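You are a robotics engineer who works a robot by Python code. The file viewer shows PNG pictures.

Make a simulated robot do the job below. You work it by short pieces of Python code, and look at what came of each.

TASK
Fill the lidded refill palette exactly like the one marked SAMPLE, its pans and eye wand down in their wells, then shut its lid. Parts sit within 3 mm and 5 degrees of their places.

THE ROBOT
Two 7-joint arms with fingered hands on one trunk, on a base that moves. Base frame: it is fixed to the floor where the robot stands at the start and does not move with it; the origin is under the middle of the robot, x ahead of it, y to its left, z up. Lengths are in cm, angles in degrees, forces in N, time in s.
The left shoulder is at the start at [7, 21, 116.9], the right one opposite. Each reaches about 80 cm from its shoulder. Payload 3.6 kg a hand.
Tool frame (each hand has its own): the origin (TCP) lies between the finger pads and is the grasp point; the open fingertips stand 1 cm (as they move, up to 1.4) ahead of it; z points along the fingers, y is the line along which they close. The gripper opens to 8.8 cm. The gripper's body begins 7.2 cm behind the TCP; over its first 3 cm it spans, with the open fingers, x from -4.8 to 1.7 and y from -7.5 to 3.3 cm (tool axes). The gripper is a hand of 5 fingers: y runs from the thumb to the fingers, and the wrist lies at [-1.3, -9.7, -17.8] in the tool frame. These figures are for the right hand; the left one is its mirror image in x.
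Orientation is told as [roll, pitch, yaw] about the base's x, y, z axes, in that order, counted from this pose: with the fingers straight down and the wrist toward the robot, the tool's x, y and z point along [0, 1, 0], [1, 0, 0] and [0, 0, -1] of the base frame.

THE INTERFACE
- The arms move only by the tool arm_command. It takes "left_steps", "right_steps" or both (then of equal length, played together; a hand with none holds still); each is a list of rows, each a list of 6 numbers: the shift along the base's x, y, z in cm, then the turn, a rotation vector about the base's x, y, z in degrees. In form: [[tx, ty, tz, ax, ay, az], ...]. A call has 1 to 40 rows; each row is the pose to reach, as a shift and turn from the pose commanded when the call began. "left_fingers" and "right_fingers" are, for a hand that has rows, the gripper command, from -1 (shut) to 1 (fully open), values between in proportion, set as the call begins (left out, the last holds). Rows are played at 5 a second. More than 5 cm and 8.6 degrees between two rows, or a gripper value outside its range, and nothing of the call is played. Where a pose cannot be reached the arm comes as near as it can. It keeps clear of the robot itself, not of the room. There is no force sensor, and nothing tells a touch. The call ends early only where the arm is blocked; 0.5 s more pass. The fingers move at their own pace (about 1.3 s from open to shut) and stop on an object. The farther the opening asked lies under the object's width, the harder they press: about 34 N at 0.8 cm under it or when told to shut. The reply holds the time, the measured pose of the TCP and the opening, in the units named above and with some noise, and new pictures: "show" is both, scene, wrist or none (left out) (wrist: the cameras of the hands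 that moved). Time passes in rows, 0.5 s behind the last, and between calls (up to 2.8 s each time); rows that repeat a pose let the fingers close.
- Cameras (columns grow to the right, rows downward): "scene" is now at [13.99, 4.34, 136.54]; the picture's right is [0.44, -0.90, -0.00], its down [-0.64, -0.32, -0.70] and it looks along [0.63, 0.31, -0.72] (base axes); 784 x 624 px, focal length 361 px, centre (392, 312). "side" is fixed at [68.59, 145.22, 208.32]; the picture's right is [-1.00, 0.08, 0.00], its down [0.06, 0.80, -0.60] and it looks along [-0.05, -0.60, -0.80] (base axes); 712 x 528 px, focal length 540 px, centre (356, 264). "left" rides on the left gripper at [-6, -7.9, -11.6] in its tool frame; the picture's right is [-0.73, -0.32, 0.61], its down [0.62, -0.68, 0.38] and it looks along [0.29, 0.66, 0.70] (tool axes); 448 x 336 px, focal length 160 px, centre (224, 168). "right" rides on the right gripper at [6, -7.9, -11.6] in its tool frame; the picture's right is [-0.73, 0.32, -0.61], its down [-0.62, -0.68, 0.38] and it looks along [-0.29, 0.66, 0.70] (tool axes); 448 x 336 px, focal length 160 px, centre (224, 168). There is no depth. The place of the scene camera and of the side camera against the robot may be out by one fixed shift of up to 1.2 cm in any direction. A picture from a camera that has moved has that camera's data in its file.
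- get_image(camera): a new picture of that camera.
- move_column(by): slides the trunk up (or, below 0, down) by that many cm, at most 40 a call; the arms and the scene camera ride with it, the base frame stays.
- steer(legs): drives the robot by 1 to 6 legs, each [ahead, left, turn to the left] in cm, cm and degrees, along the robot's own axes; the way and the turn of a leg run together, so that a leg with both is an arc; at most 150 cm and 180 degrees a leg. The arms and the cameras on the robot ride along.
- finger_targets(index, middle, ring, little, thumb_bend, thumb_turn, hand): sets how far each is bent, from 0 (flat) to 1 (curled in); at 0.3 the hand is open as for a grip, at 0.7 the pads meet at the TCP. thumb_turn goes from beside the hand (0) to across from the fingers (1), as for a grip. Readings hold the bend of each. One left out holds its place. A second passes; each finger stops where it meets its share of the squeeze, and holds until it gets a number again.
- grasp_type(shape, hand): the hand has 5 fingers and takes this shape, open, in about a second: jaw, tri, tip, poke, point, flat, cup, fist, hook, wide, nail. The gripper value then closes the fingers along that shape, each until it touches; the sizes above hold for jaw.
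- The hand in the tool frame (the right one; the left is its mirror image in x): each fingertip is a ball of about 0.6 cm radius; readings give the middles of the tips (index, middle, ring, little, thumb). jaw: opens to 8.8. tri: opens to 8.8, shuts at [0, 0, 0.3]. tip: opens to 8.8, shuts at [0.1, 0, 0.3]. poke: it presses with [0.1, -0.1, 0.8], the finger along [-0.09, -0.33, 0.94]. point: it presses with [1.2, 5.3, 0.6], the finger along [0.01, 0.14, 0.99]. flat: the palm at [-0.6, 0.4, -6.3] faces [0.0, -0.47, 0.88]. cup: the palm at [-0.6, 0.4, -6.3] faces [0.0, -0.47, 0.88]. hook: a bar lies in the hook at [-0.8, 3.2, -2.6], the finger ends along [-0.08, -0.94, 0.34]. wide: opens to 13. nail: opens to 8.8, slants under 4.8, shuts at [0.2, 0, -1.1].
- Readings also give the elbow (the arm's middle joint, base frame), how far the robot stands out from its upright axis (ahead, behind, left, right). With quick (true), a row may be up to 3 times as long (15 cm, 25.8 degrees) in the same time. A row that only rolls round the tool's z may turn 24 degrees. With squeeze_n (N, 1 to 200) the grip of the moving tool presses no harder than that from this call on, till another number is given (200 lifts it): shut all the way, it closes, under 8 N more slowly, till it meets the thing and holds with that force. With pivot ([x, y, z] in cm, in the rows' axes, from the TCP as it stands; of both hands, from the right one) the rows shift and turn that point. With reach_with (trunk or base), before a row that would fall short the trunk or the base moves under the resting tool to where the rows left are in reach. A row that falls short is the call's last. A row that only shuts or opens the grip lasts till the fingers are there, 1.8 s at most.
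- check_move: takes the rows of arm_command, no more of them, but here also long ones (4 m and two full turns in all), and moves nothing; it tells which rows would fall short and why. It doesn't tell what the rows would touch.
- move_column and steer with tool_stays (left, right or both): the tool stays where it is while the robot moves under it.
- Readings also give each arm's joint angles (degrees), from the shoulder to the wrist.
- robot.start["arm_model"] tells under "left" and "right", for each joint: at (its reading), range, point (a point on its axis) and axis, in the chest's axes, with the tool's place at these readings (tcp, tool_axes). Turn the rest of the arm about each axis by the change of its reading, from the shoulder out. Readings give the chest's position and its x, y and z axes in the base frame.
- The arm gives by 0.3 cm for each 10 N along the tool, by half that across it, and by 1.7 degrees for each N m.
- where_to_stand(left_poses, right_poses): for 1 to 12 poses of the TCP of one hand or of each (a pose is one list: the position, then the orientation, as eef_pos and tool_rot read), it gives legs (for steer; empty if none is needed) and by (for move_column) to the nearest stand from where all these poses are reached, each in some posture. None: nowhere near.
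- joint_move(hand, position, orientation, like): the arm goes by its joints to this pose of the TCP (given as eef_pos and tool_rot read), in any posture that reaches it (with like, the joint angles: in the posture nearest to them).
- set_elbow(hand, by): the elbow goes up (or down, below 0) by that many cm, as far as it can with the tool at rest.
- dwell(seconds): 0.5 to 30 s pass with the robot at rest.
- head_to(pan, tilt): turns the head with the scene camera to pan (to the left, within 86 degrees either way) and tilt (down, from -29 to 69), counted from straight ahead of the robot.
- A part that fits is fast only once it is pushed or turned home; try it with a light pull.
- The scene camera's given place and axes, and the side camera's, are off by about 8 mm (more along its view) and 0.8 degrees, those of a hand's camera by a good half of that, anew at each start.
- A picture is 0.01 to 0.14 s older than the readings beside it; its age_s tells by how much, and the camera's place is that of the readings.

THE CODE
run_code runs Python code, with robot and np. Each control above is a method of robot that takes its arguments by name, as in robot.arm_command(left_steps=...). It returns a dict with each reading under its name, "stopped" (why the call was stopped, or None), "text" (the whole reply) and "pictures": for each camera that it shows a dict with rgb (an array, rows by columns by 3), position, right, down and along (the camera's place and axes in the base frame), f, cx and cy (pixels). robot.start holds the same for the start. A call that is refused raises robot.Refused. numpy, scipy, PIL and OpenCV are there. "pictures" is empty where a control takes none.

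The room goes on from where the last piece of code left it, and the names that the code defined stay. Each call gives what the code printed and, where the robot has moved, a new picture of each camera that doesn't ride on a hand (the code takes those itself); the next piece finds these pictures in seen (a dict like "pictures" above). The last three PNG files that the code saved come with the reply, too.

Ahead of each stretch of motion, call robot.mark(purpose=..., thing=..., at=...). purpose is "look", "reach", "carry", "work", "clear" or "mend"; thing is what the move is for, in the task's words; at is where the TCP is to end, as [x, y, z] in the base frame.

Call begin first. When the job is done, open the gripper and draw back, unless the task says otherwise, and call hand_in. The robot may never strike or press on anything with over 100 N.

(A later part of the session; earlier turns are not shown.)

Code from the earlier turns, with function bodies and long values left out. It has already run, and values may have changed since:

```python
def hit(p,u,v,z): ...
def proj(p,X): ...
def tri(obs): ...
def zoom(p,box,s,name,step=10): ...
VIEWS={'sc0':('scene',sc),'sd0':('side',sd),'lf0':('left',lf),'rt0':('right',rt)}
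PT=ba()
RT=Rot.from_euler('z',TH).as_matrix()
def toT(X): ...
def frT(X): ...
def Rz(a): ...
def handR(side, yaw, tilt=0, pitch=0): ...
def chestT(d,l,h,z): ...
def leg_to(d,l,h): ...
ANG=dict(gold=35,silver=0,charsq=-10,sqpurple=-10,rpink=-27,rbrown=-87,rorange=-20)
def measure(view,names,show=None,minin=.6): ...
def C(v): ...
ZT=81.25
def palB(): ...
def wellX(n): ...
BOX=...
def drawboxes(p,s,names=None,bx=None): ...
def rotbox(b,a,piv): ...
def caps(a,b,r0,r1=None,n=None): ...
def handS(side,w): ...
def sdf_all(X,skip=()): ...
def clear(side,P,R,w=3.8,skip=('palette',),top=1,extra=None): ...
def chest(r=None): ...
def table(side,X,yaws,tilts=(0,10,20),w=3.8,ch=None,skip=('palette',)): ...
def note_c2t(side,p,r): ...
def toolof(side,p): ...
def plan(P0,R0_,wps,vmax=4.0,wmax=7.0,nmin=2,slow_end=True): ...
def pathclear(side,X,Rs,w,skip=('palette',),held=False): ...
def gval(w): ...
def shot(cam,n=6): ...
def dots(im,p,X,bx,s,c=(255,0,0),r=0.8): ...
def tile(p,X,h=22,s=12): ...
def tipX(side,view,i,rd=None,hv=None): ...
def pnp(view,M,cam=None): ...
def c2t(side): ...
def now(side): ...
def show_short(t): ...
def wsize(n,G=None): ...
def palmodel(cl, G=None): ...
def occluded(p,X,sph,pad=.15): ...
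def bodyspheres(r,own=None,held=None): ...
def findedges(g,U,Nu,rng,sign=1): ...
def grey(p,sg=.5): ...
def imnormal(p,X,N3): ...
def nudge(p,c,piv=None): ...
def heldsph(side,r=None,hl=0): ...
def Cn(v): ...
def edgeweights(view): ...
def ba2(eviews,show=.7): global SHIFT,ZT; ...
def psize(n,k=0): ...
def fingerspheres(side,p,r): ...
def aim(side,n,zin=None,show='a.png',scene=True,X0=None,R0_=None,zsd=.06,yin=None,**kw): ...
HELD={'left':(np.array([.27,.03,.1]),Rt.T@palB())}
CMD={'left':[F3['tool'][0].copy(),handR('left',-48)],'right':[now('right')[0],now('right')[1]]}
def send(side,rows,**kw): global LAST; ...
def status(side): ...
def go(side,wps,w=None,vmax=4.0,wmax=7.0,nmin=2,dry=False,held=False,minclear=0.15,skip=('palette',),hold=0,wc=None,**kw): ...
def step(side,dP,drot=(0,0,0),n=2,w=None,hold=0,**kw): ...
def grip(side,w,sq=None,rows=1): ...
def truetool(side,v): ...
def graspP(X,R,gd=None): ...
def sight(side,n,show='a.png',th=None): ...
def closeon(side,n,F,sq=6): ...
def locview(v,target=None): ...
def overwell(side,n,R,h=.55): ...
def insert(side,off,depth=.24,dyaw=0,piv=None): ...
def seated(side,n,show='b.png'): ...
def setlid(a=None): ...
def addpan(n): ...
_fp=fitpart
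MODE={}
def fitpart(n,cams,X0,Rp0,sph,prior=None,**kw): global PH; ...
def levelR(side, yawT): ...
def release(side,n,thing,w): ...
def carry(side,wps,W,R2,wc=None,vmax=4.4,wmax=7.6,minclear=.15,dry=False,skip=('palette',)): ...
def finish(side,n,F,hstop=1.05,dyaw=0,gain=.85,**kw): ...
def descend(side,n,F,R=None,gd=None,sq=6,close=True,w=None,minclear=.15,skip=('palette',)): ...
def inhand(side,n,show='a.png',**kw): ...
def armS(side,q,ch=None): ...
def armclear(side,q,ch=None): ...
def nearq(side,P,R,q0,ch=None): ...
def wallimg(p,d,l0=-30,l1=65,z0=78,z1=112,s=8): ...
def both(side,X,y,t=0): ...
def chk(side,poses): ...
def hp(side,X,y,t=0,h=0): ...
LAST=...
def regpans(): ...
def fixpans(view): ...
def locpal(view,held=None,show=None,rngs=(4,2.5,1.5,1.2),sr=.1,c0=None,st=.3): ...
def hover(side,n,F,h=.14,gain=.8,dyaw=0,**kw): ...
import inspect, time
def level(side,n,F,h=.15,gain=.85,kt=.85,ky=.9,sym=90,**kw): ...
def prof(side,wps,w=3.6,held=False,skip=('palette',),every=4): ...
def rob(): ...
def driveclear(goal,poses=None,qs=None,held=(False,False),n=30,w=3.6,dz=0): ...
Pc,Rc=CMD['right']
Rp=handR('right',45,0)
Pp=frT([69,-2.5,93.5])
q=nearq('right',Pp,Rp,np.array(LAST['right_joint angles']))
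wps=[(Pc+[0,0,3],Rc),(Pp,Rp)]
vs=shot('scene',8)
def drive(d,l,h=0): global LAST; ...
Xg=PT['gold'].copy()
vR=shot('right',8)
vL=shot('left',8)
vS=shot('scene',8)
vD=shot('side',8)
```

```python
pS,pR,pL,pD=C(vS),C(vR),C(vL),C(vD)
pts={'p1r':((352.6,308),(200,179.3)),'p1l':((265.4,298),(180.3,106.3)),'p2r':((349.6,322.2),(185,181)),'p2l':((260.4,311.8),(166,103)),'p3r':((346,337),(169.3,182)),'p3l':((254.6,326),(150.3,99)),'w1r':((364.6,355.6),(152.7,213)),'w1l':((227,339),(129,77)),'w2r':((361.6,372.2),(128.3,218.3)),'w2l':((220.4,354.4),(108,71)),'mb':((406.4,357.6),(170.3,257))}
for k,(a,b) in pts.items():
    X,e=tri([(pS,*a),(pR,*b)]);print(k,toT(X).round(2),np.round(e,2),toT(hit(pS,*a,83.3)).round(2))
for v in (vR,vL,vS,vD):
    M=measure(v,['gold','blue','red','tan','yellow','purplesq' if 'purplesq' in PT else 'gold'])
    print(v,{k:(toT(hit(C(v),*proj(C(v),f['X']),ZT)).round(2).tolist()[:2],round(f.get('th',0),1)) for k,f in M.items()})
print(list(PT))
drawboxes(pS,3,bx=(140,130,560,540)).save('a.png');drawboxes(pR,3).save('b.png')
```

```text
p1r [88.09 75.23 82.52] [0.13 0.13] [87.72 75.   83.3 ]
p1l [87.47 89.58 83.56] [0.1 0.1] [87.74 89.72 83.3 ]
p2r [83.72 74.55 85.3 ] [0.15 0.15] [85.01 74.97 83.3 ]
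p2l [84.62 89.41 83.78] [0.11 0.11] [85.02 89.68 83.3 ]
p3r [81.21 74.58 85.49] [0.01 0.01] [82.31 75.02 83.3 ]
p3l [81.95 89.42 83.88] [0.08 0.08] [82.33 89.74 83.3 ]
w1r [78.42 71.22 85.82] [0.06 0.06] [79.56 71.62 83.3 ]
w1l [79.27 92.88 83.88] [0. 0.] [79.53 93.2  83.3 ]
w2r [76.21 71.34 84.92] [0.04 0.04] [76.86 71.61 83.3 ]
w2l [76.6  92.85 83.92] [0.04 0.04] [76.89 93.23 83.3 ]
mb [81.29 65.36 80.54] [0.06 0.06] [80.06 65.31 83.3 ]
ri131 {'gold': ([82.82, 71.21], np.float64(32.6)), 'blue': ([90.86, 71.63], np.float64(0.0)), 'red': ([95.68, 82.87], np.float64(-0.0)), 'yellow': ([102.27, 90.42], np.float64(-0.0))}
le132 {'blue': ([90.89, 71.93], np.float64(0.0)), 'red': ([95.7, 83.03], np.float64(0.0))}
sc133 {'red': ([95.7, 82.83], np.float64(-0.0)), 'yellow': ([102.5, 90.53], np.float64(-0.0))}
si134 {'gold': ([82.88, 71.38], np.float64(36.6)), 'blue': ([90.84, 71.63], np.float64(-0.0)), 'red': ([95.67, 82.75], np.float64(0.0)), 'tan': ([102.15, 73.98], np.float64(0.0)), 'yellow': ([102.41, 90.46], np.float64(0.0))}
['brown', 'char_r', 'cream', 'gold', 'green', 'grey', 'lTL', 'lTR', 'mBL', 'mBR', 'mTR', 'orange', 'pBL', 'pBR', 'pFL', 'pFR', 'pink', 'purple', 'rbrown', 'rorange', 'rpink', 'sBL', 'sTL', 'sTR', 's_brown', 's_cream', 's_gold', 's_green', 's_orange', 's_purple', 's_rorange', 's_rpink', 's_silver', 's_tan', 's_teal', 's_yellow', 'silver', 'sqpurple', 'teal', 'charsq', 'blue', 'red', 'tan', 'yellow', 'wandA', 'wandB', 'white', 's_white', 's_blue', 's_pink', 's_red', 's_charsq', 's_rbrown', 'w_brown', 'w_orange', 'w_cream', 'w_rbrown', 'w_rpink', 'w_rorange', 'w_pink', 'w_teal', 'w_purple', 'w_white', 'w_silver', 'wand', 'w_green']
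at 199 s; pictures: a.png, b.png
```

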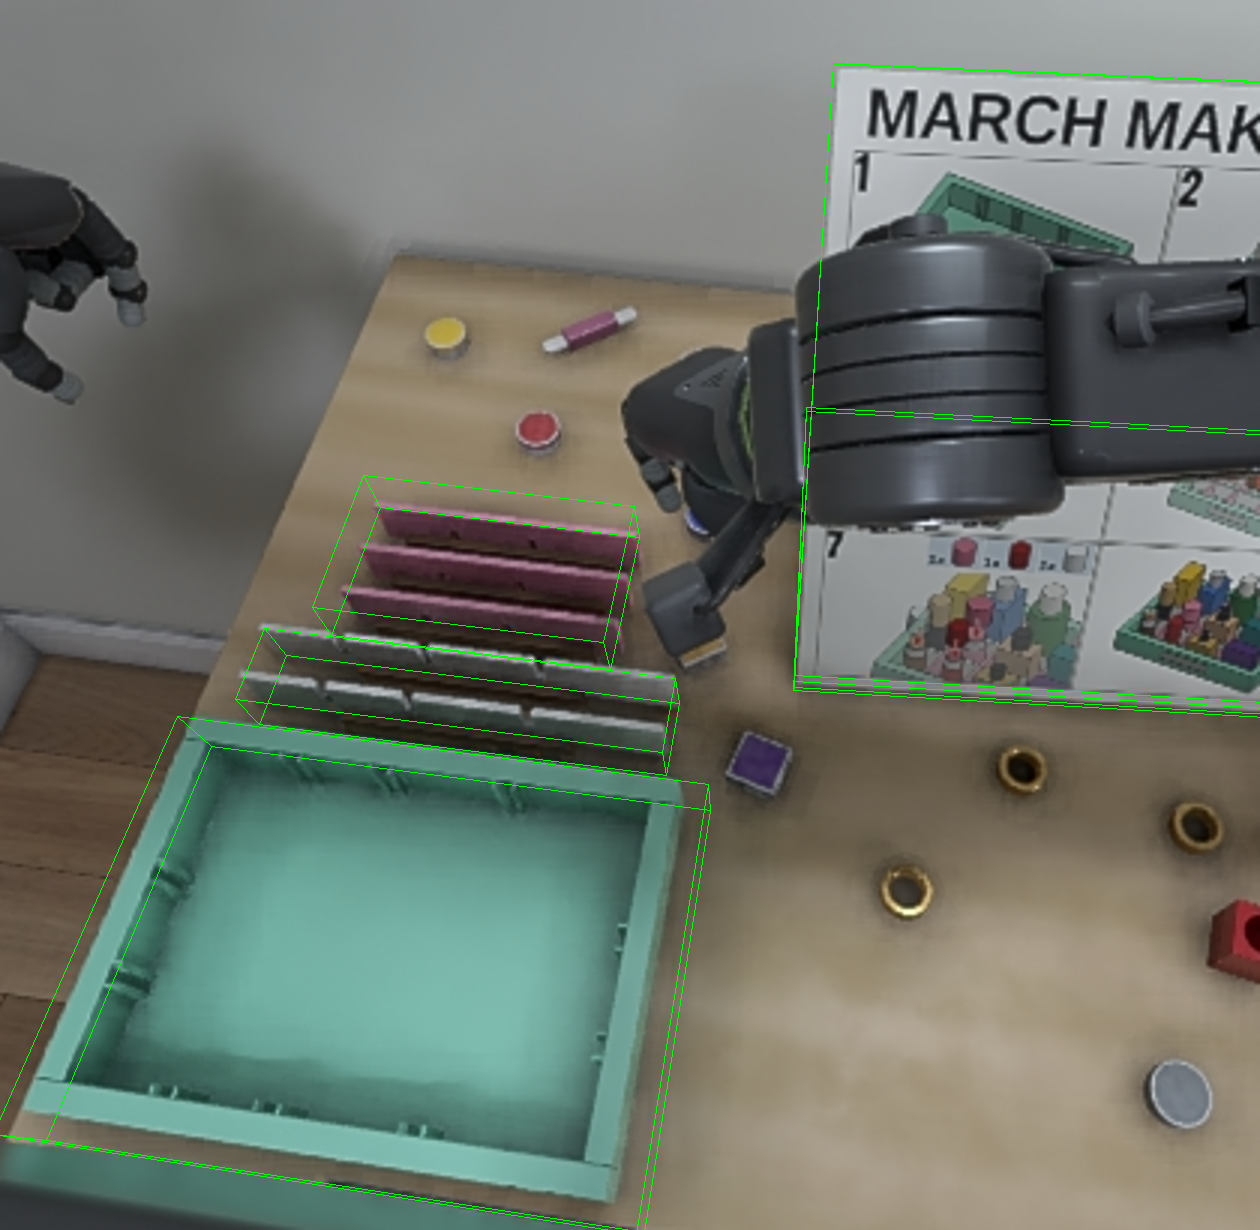

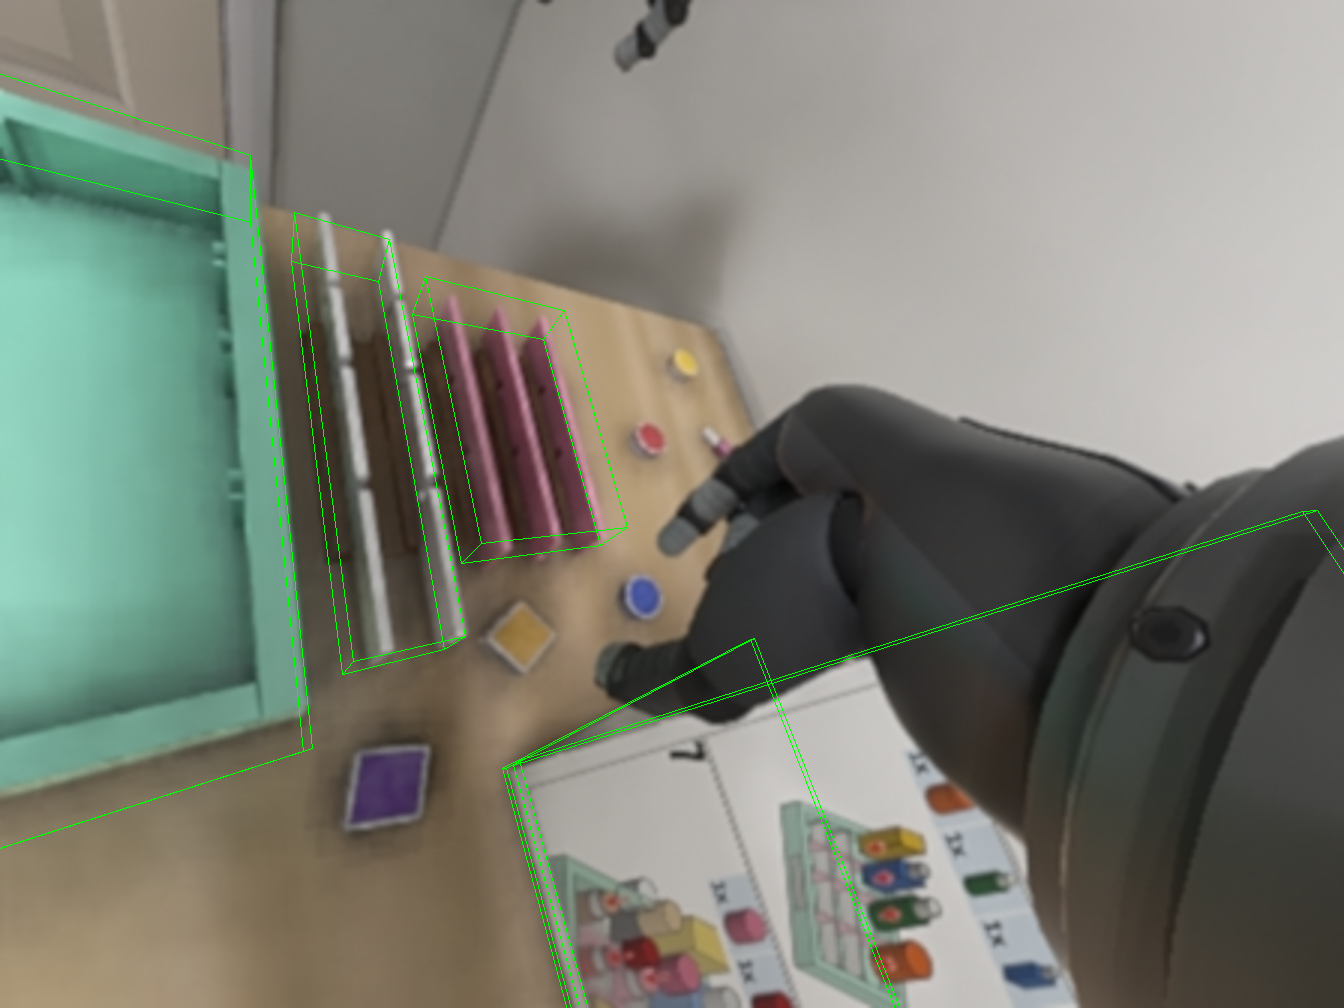

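```python
def boxT(d0,d1,l0,l1,z1,z0=80.1): return (frT([(d0+d1)/2,(l0+l1)/2,(z0+z1)/2]),np.array([(d1-d0)/2,(l1-l0)/2,(z1-z0)/2]),RT.copy())
BOX['dividers']=boxT(81.7,87.8,74.8,89.6,84);BOX['dividers2']=boxT(76.3,79.6,71.4,93,84)
PT['gold']=frT([82.84,71.25,ZT]);ANG['gold']=34.5
table('right',PT['gold'],[25,34.5,45],tilts=(-6,0,6),w=3.6)
Rg=handR('right',34.5,0);G=graspP(PT['gold'],Rg,.22)
print(clear('right',G,Rg,3.6,top=4))
wps=[(G+[0,0,6],Rg),(G+[0,0,2.6],Rg)]
m=prof('right',wps)
if m>.8:
    robot.mark(purpose='reach',thing='gold square pan',at=G.round(1).tolist())
    go('right',wps,wc=3.6)
    F=sight('right','gold')
    zoom(C(F['view']),(80,100,320,320),4,'b.png',20)
```

```text
  t -6 25:0.7march/pa[23] 34.5:0.9march/pa[27] 45:1.0march/pa[33]
  t 0 25:0.8divide/th[20] 34.5:1.1divide/in[23] 45:0.8divide/in[29]
  t 6 25:0.5divide/th[17] 34.5:0.9divide/in[20] 45:0.6divide/in[24]
[(1.06, 'dividers', 'index'), (1.13, 'dividers2', 'thumb'), (1.78, 'march', 'palm'), (3.65, 'marchbase', 'thumb')]
3.9:march/cur 3.6:march/cur 3.3:march/cur 3.0:march/cur 2.7:march/cur 2.5:march/cur 2.4:march/cur 2.2:march/cur 2.2:march/cur 1.9:divider/thu 1.5:divider/thu 1.3:divider/thu 1.3:divider/thu
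rows 5 clear ((1.28, 'dividers2', 'thumb'), '49/50') 
right T [82.73 71.25 83.84] err [-0.11 -0.   -0.14  0.31  0.38  0.1 ] w 3.47 q [74, 16, -105, 116, 31, -69, 79] elb [ 79.  36. 108.] tips [0.04, 2.41, 0.23] [0.02, -2.39, 0.32] t 200.9
ri135 c [ 0.19 -0.02  0.01 -0.01 -0.01  0.  ] lm 1 | part T [82.88 71.09 81.27] moved [ 0.04 -0.16 -0.  ] yaw 34.2 [-0.24] [32] 0.14 | tool-cmd [-0.05 -0.07 -0.11]
at 201 s; pictures: scene, side, a.png, b.png
```

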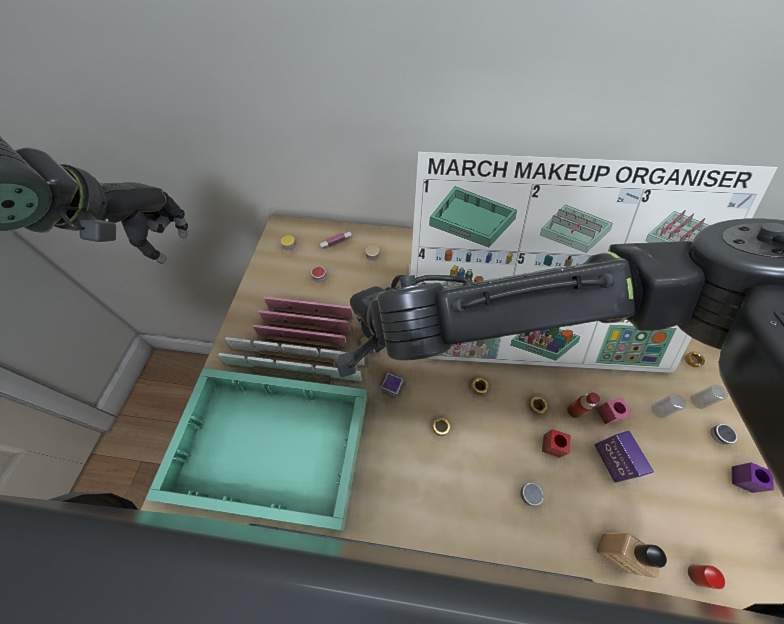

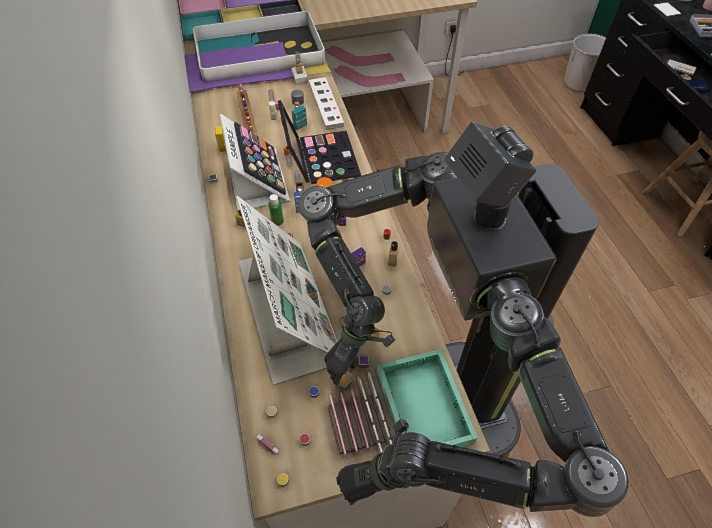

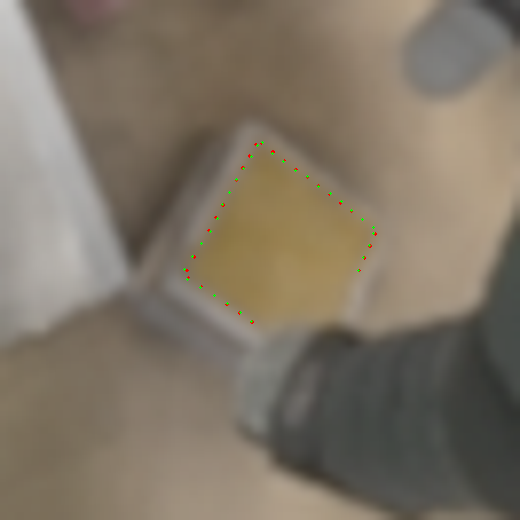

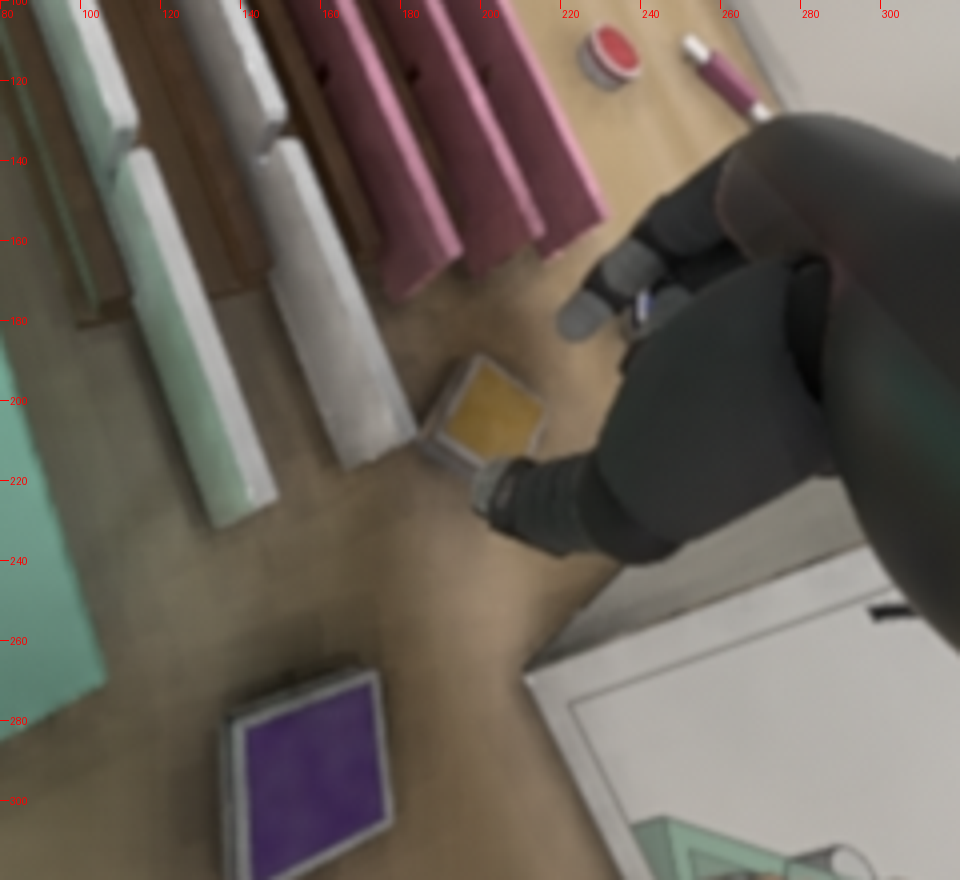

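```python
descend('right','gold',F,gd=.22)
Gg=CMD['right'][0].copy();Rg=CMD['right'][1]
X=PT['tan'].copy();X[2]=ZT
table('left',X,[-45,-35,-25,-15],tilts=(0,6),w=3.6)
```

```text
rows 4 clear ((1.22, 'dividers', 'index'), '49/50') 
right T [82.82 71.16 81.39] err [-0.09  0.03 -0.06  0.28  0.35  0.11] w 3.47 q [71, 16, -106, 113, 28, -67, 79] elb [ 79.  36. 106.] tips [0.04, 2.41, 0.23] [0.02, -2.39, 0.32] t 202.3
right T [82.82 71.16 81.41] err [-0.09  0.03 -0.05  0.28  0.32  0.1 ] w 1.89 q [71, 16, -106, 113, 28, -67, 79] elb [ 79.  36. 106.] tips [0.0, 1.58, 0.43] [0.01, -1.8, 0.31] t 203.7
ri136 c [ 0.13 -0.02  0.07 -0.01 -0.01  0.  ] lm 1 in hand [-0.02 -0.02  0.17] tilt 2.5 [-0.18] [24] 0.15 tool-cmd [-0.03 -0.04 -0.02]
  t 0 -45:2.6wall/pa[47] -35:2.8wall/pa[45] -25:3.2wall/pa[42] -15:2.1march/ca[37]
  t 6 -45:3.2wall/pa[46] -35:3.3wall/pa[42] -25:2.6march/ca[37] -15:0.9march/ca[32]
at 204 s; pictures: scene, side, b.png
```

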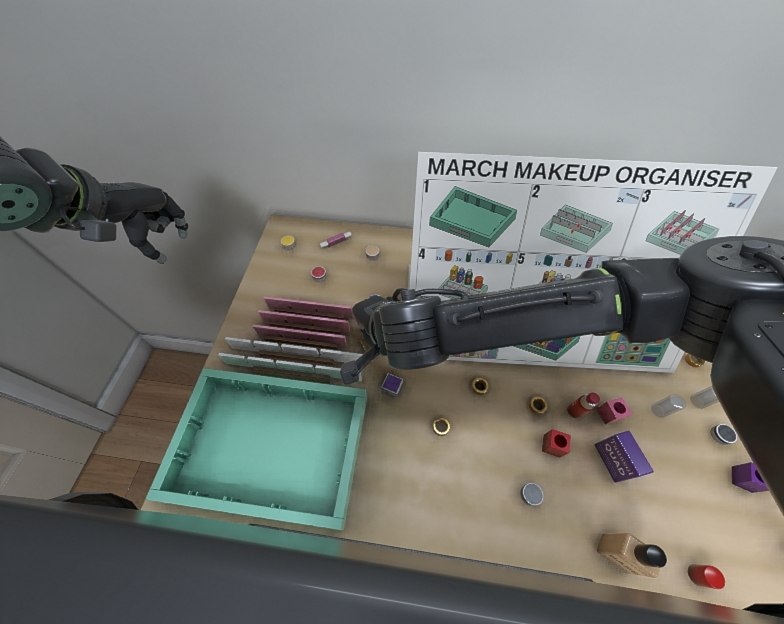

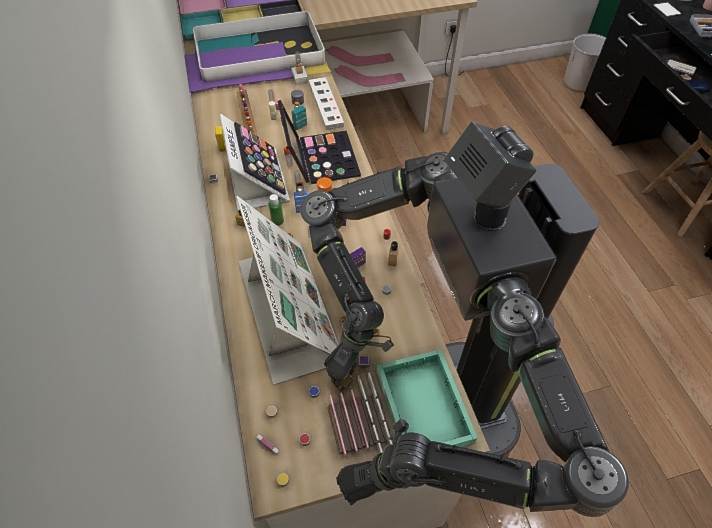

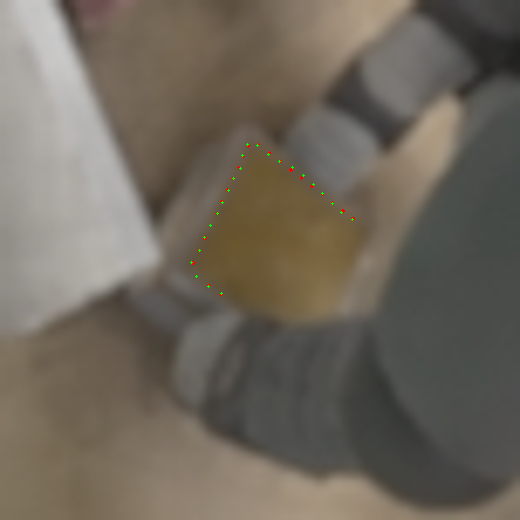

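```python
Pp=frT([78.8,66,92.5]);Rp=handR('right',68,0)
wps=[(Gg+[0,0,4.5],Rg),(Pp,Rp)]
prof('right',wps,2.6,True);go('right',wps,dry=True,held=True)
Rt_=handR('left',-32,0);Gt=graspP(X,Rt_,.27)
wl=[(frT([98,82,89.5]),handR('left',-27,0)),(Gt+[0,0,4.5],Rt_),(Gt+[0,0,2.4],Rt_)]
prof('left',wl);go('left',wl,dry=True)
robot.mark(purpose='carry',thing='gold square pan',at=(wellX('gold')+[0,0,1.2]).round(1).tolist())
go('right',wps,held=True,wc=2.6);inhand('right','gold',show='b.png')
robot.mark(purpose='reach',thing='tan pan',at=Gt.round(1).tolist())
go('left',wl,w=3.5)
F=sight('left','tan')
```

```text
1.3:divider/ind 1.5:divider/thu 1.6:divider/thu 1.8:march/cur 1.7:march/cur 1.8:march/cur 2.0:march/cur 2.3:march/cur 2.8:march/cur 3.3:march/cur 3.9:march/cur 4.5:march/cur 5.1:march/cur
rows 8 clear ((1.32, 'dividers', 'index'), '0/50') 
12.5:divider/ind 10.9:divider/thu 9.2:divider/thu 8.0:divider/thu 7.5:divider/thu 7.5:divider/thu 7.7:divider/thu 7.6:wall/pal 6.3:wall/pal 5.2:wall/pal 4.0:wall/pal 3.1:wall/pal 2.9:wall/pal
rows 11 clear ((2.94, 'wall', 'palm'), '49/50') 
rows 8 clear ((1.32, 'dividers', 'index'), '0/50') 
right T [78.77 66.02 92.37] err [-0.03  0.02 -0.13  0.13  0.08 -0.03] w 1.99 q [91, 32, -106, 130, 56, -48, 42] elb [ 77.  28. 117.] tips [0.01, 1.52, 0.39] [0.01, -1.8, 0.31] t 205.8
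in hand [-0.09 -0.02  0.2 ] was [-0.02 -0.02  0.17] tilt 2.1 [-0.16] [23]
rows 11 clear ((2.94, 'wall', 'palm'), '49/50') 
left T [102.35  73.93  83.82] err [ 0.24 -0.05  0.1   0.27 -0.04  0.08] w 3.33 q [72, 39, -91, 90, 57, -44, 31] elb [ 75. 101. 109.] tips [0.01, 2.45, 0.44] [0.0, -2.41, 0.33] t 208.5
le138 c [ 0.05 -0.03 -0.03  0.    0.    0.  ] lm 0 | part T [102.17  74.14  81.27] moved [0.06 0.16 0.02] yaw 0.0 [-0.09] [43] 0.12 | tool-cmd [ 0.24 -0.05  0.1 ]
at 209 s; pictures: scene, side, b.png, a.png
```

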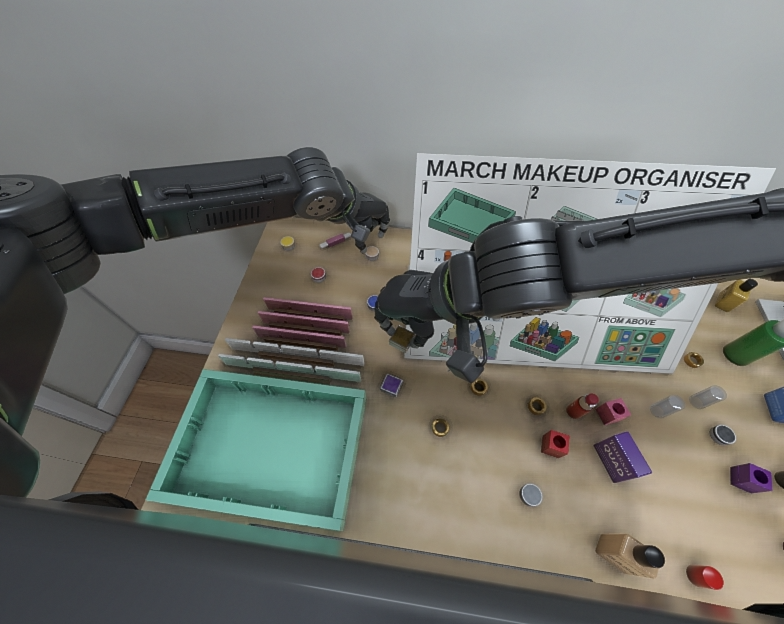

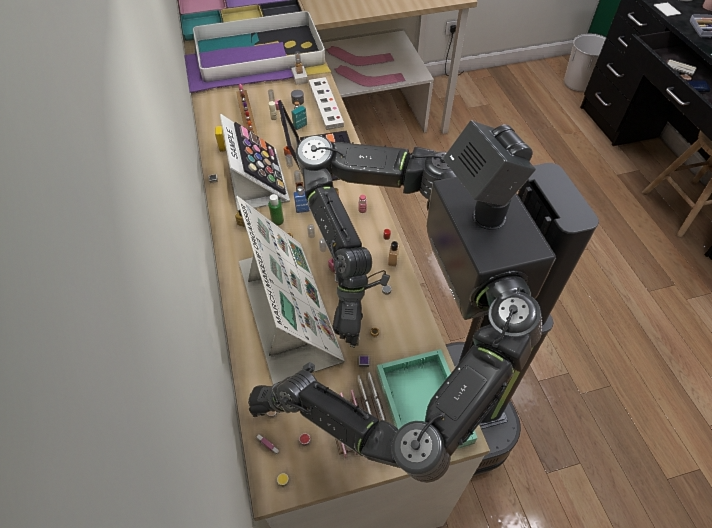

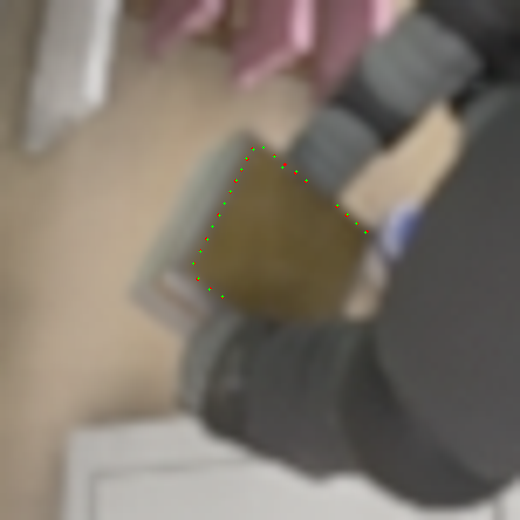

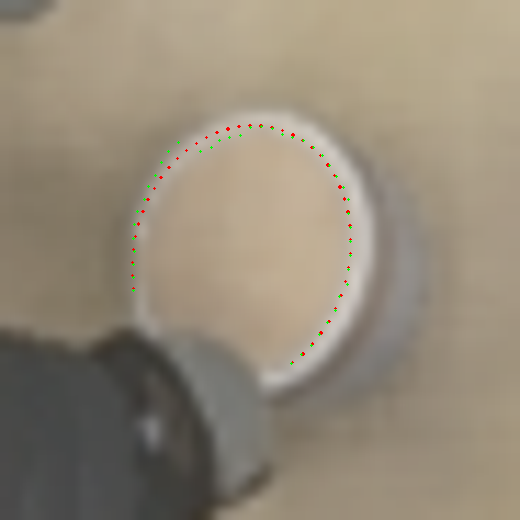

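```python
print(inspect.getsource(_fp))
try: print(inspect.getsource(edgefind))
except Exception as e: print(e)
MODE['tan']='chroma'
F=sight('left','tan')
print(toT(hit(C(F['view']),*proj(C(F['view']),F['X']),ZT)))
```

```text
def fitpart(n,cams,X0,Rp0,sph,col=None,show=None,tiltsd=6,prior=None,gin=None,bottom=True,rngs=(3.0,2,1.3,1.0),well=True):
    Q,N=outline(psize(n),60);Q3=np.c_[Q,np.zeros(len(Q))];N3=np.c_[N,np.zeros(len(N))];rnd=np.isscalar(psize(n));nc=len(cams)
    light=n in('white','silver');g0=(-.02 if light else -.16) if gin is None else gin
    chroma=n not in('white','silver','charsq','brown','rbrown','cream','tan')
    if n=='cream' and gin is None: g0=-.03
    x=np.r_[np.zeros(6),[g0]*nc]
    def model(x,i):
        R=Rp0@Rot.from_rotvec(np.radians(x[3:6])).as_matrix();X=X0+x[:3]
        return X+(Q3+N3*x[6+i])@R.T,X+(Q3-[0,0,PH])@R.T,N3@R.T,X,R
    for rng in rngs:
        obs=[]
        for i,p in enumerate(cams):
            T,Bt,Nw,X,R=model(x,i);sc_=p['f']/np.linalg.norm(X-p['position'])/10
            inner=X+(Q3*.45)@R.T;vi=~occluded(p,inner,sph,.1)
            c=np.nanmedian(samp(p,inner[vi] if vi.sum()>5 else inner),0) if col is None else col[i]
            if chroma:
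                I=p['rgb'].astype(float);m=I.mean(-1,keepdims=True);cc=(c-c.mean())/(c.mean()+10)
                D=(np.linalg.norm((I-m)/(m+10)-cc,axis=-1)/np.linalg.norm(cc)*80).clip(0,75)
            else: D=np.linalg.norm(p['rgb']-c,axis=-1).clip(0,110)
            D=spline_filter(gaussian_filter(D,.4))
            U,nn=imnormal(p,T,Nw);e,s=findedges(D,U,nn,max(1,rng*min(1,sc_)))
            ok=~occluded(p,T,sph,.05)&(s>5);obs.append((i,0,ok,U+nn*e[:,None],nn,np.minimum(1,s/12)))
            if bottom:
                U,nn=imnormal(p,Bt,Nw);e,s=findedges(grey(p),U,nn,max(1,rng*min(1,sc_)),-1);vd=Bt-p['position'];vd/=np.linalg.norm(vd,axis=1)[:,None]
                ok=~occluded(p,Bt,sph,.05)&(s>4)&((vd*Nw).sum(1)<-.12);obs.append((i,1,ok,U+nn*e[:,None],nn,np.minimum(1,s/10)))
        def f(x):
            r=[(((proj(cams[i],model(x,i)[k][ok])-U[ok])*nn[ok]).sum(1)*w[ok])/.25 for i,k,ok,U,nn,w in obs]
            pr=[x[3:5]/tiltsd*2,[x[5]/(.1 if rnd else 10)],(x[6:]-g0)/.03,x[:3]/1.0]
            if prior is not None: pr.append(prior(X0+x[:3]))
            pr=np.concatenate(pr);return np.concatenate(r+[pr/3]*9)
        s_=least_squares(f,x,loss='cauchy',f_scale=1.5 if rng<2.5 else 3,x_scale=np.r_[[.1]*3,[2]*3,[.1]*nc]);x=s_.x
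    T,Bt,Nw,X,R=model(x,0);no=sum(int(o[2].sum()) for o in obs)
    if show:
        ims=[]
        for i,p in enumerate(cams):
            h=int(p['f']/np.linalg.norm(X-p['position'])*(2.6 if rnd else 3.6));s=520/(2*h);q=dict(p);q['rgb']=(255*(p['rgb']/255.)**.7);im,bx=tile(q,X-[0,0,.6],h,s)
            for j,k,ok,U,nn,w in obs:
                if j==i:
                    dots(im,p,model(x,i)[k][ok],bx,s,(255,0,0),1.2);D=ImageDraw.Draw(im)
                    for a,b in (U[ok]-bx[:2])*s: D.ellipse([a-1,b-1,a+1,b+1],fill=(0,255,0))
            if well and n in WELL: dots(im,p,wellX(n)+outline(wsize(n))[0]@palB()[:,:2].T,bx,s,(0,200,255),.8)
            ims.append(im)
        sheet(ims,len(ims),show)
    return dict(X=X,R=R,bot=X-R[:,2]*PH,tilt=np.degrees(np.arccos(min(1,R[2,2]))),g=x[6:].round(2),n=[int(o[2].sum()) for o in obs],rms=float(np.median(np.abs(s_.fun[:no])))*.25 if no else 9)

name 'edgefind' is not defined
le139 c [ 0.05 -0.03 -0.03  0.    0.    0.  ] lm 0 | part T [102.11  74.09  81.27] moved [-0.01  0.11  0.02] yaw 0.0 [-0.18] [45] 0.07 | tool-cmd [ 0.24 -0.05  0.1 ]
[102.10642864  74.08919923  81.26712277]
at 209 s; pictures: a.png
```

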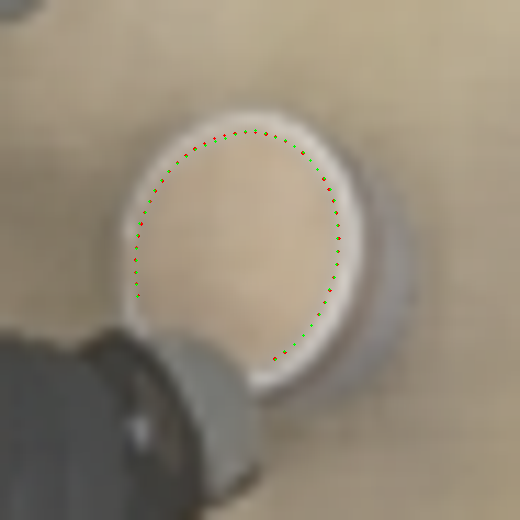

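```python
descend('left','tan',F,gd=.23)
Gt=CMD['left'][0].copy();Rt_=CMD['left'][1];HELD['left']=(HELD['left'][0],Rt_.T@RT)
zoom(C(list(VIEWS)[-1]),(0,0,448,336),3,'a.png',20)
Pl=frT([84,87,93.5]);Rl_=handR('left',-40,0)
wl=[(Gt+frT([-.2,.1,3]),Rt_),(frT([96,80,90]),Rt_),(Pl,Rl_)]
prof('left',wl,2.6,True);go('left',wl,dry=True,held=True)
q=nearq('left',Pl,Rl_,np.array(LAST['left_joint angles']));print(q.round())
for st in [(30,-4),(30,0),(28,2)]:
    ch=chestT(*st,0,117);print('STAND',st)
    print('gold',end='');table('right',wellX('gold')+[0,0,.9],[87],tilts=(0,),ch=ch,w=3.5)
    print('tan',end='');table('left',wellX('tan')+[0,0,.9],[-46,-60,-75,-93],tilts=(0,),ch=ch,w=3.5)
driveclear((30,-2,0),{'left':(Pl,Rl_)},{'left':q},held=(True,True),w=2.6)
```

```text
rows 4 clear ((2.93, 'wall', 'palm'), '0/50') 
left T [102.03  74.07  81.41] err [ 0.08 -0.05  0.11  0.16 -0.03  0.07] w 3.33 q [69, 38, -92, 88, 55, -42, 31] elb [ 75. 101. 108.] tips [0.01, 2.45, 0.44] [0.0, -2.41, 0.33] t 209.7
left T [102.02  74.07  81.4 ] err [ 0.08 -0.06  0.1   0.16 -0.04  0.06] w 1.91 q [69, 38, -92, 88, 55, -42, 31] elb [ 75. 101. 108.] tips [-0.15, 1.53, 0.37] [0.06, -1.77, 0.29] t 211.1
le140 c [ 0.03  0.03 -0.02  0.    0.    0.  ] lm 0 in hand [-0.09 -0.01  0.13] tilt 1.0 [-0.17] [34] 0.07 tool-cmd [ 0.08 -0.06  0.1 ]
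3.1:wall/pal 3.4:wall/pal 4.1:wall/pal 5.3:wall/pal 6.6:wall/pal 7.8:divider/thu 7.2:divider/thu 6.7:divider/thu 6.3:divider/hel 6.3:divider/hel 6.4:divider/hel 6.9:divider/hel 7.5:divider/hel
rows 9 clear ((3.1, 'wall', 'palm'), '0/50') 
[ 82.  85. -95. 133.  73. -45.  14.]
STAND (30, -4)
gold  t 0 87:2.4w_gree/cu[18]
tan  t 0 -46:0.3w_silv/th[22] -60:0.8w_silv/th[23] -75:1.4w_silv/th[27] -93:2.1w_silv/th[32]
STAND (30, 0)
gold  t 0 87:2.4w_gree/cu[15]
tan  t 0 -46:0.3w_silv/th[24] -60:0.8w_silv/th[29] -75:1.4w_silv/th[32] -93:2.1w_silv/th[37]
STAND (28, 2)
gold  t 0 87:2.4w_gree/cu[18]
tan  t 0 -46:0.3w_silv/th[26] -60:0.8w_silv/th[32] -75:1.4w_silv/th[36] -93:2.1w_silv/th[37]
left hand ((5.43, 'purplebox', 'held'), np.float64(0.79)) arm ((18.2, 'march'), np.float64(0.38)) ends [70.2 22.1 93.5]
right hand ((2.27, 'mascara', 'held'), np.float64(0.83)) arm ((14.3, 'march'), np.float64(0.0)) ends [65.2  1.  92.5]
at 211 s; pictures: scene, side, b.png, a.png
```

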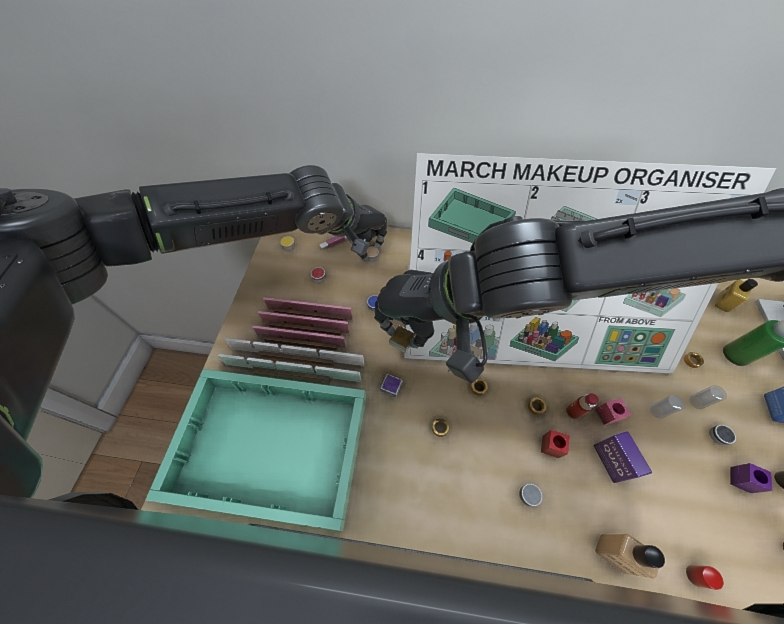

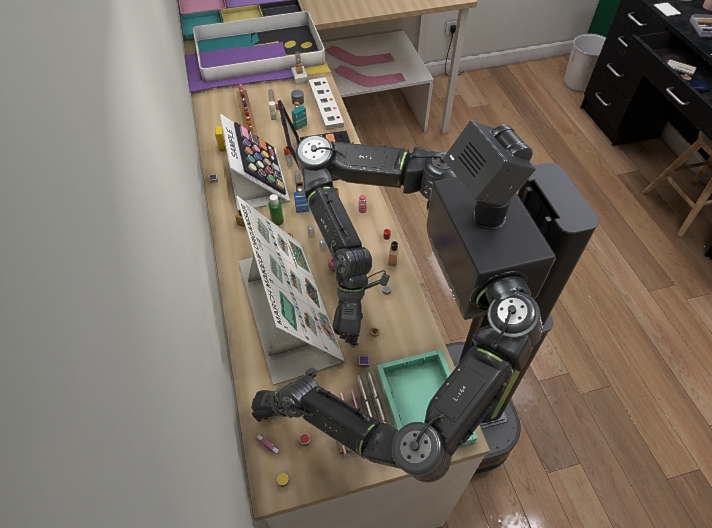

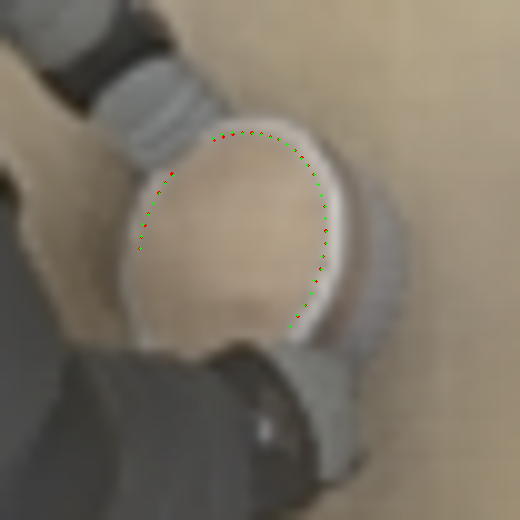

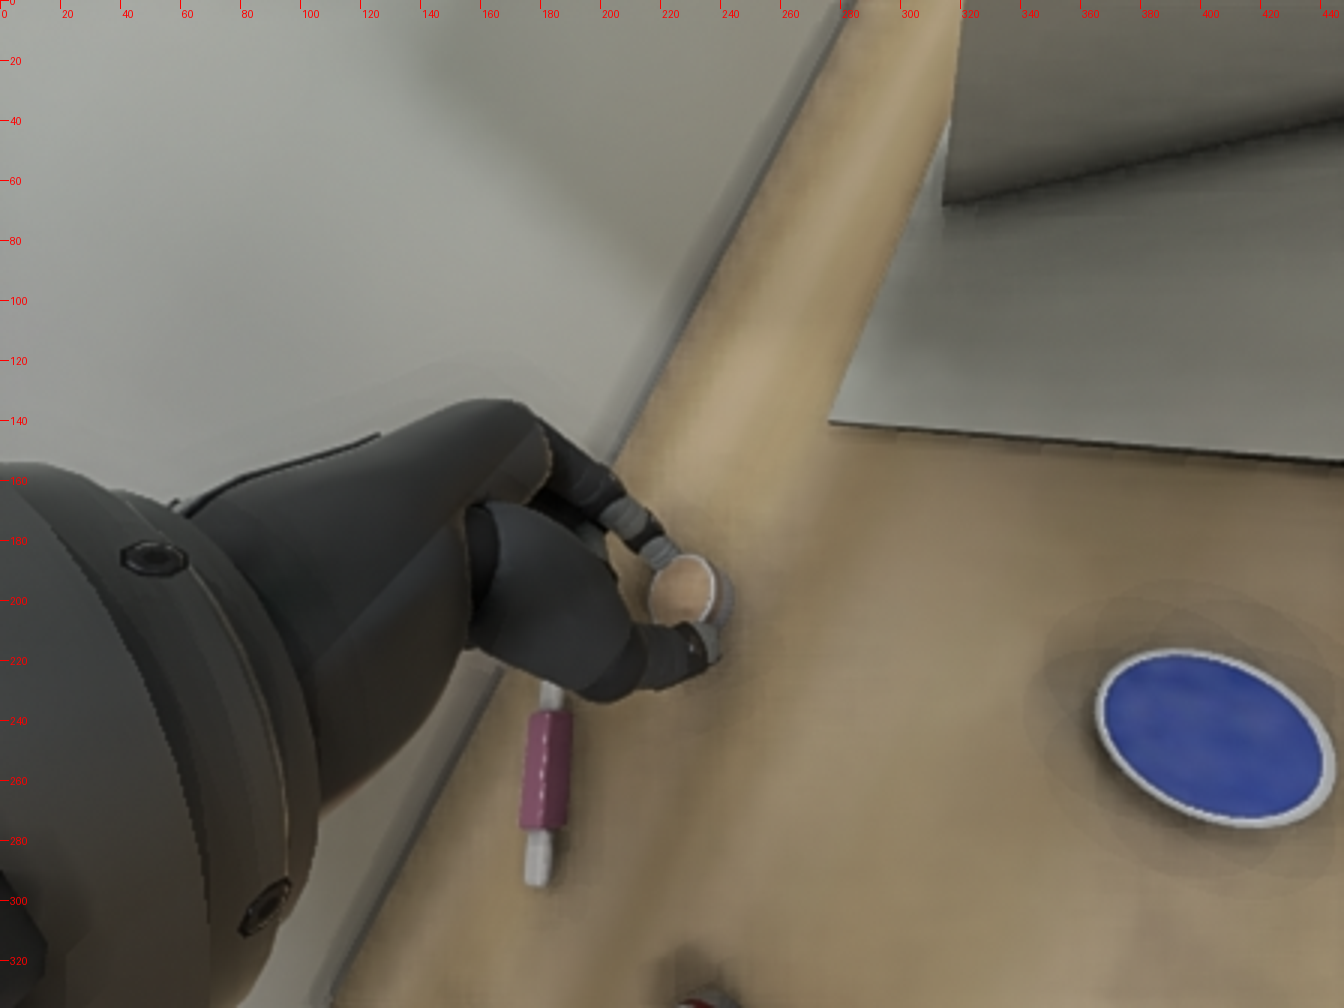

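```python
vW1=list(VIEWS)[-1]
robot.mark(purpose='carry',thing='tan pan',at=(wellX('tan')+[0,0,1.2]).round(1).tolist())
go('left',wl,held=True,wc=2.6);inhand('left','tan',show='b.png')
vW2=list(VIEWS)[-1];vW3=shot('scene',8)
robot.mark(purpose='carry',thing='gold square pan and tan pan',at=(wellX('gold')+[0,0,1.2]).round(1).tolist())
drive(29,-2,0)
vs=shot('scene',8);fixpans(vs)
inhand('right','gold',show='a.png');inhand('left','tan',show='b.png')
```

```text
rows 9 clear ((3.1, 'wall', 'palm'), '0/50') 
left T [84.06 86.93 93.46] err [ 0.06 -0.07 -0.04  0.09 -0.14  0.06] w 1.91 q [76, 84, -88, 134, 72, -46, 15] elb [ 57. 114. 116.] tips [0.04, 1.56, 0.47] [0.06, -1.77, 0.29] t 213.5
in hand [-0.07 -0.01  0.09] was [-0.09 -0.01  0.13] tilt 1.5 [-0.15] [36]
stopped None robot [28.94 -2.03  0.3 ] t 217.0
left T [69.25 21.88 93.47] err [ 0.06 -0.07 -0.04  0.09 -0.14  0.06] w 1.91 q [76, 84, -88, 134, 72, -46, 14] elb [ 42.  49. 116.] tips [0.04, 1.56, 0.47] [0.06, -1.77, 0.29] t 217.0
right T [64.19  0.91 92.42] err [-0.03  0.02 -0.13  0.13  0.08 -0.03] w 1.94 q [91, 32, -106, 130, 56, -47, 42] elb [ 63. -37. 117.] tips [-0.04, 1.62, 0.3] [0.09, -1.73, 0.25] t 217.0
{'rbrown': [0.0, 0.0], 'rpink': [0.09, -0.03], 'rorange': [0.02, 0.1], 'purple': [-0.06, -0.02], 'silver': [0.03, -0.06], 'green': [-0.03, 0.04]}
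in hand [ 0.02 -0.02  0.13] was [-0.02 -0.02  0.17] tilt 5.3 [-0.17] [23]
in hand [-0.06 -0.01  0.11] was [-0.09 -0.01  0.13] tilt 2.3 [-0.15] [33]
at 217 s; pictures: scene, side, a.png, b.png
```

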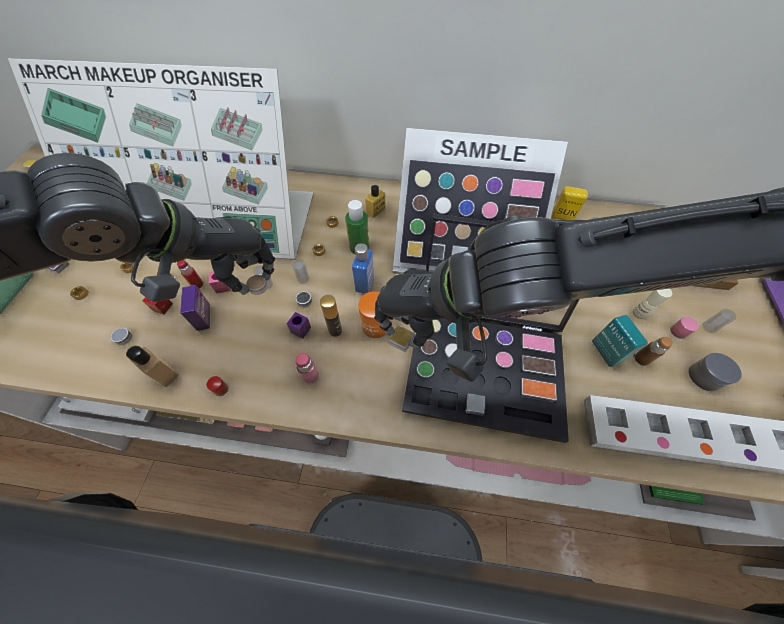

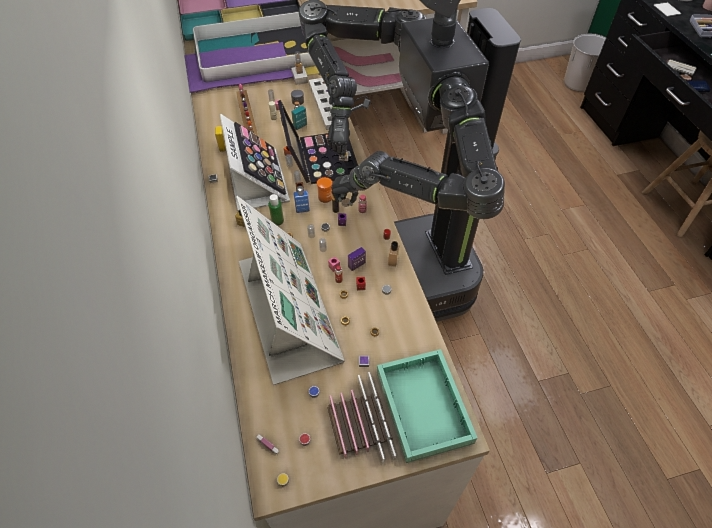

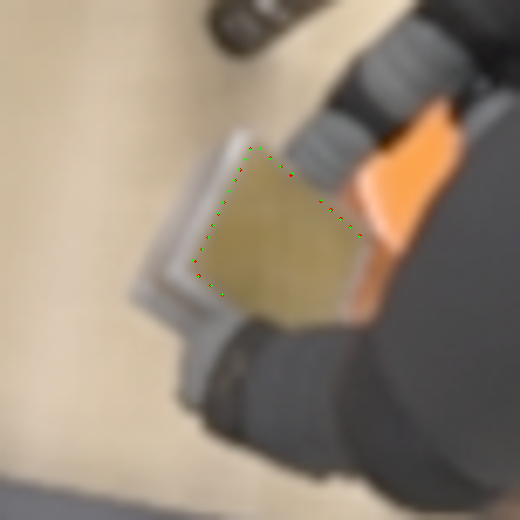

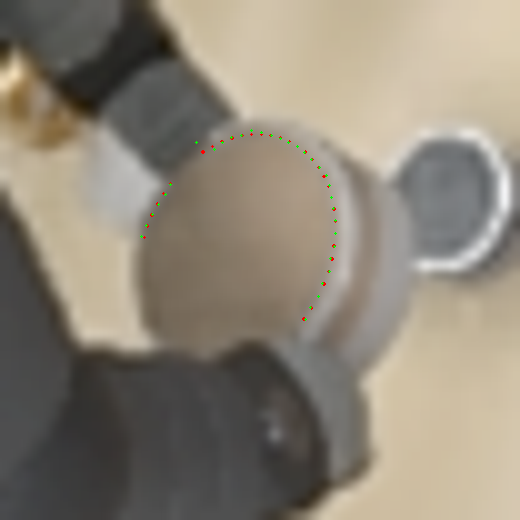

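```python
Xh,Rh=HELD['right'];Pc,Rc=CMD['right']
R2=handR('right',87,0);Rl=palB().T@R2@Rh;yw=np.degrees(np.arctan2(Rl[1,0],Rl[0,0]));print(yw,Rl[:,2])
R2=handR('right',87-((yw+45)%90-45),0);W=overwell('right','gold',R2,.45)
wps=[(W+frT([.3,.3,3.5]),R2)]
prof('right',wps,2.6,True)
robot.mark(purpose='carry',thing='gold square pan',at=W.round(1).tolist())
carry('right',wps,W,R2)
F=aim('right','gold',tiltsd=4);HELD['right']=F['hand']
```

```text
89.85099647616906 [-0.00373671  0.0412795   0.99914065]
7.4:jar/ind 7.4:jar/ind 7.4:jar/ind 7.2:w_green/hel 6.7:w_green/hel 6.2:w_green/hel 5.7:w_green/hel 5.2:w_green/hel 4.8:w_green/hel 4.4:w_green/hel 4.0:w_green/hel 3.6:w_green/hel 3.4:w_green/hel
rows 10 clear ((1.37, 'w_green', 'held'), '50/51') 
right T [60.82 -2.44 82.88] err [ 0.06  0.33  0.05 -0.01  0.15  0.06] w 1.94 q [84, 36, -119, 126, 55, -31, 17] elb [ 62. -39. 113.] tips [0.13, 1.69, 0.42] [0.09, -1.73, 0.25] t 219.9
ri146 c[ 0.21  0.05 -0.09 -0.    0.01  0.01] n2166 e0.13 | sc147 c[-0.01  0.01  0.01] n8212 e0.14
 bottom-well [0.05 0.31 0.4 ] normal [0.056 0.025 0.998] yaw 89.8 in hand [0.03 0.05 0.2 ] was [-0.02 -0.02  0.17] g [-0.19 -0.19] [23, 15, 31, 11] rms 0.13 tool rel well [0.15 0.28 1.8 ]
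at 220 s; pictures: scene, side, a.png
```

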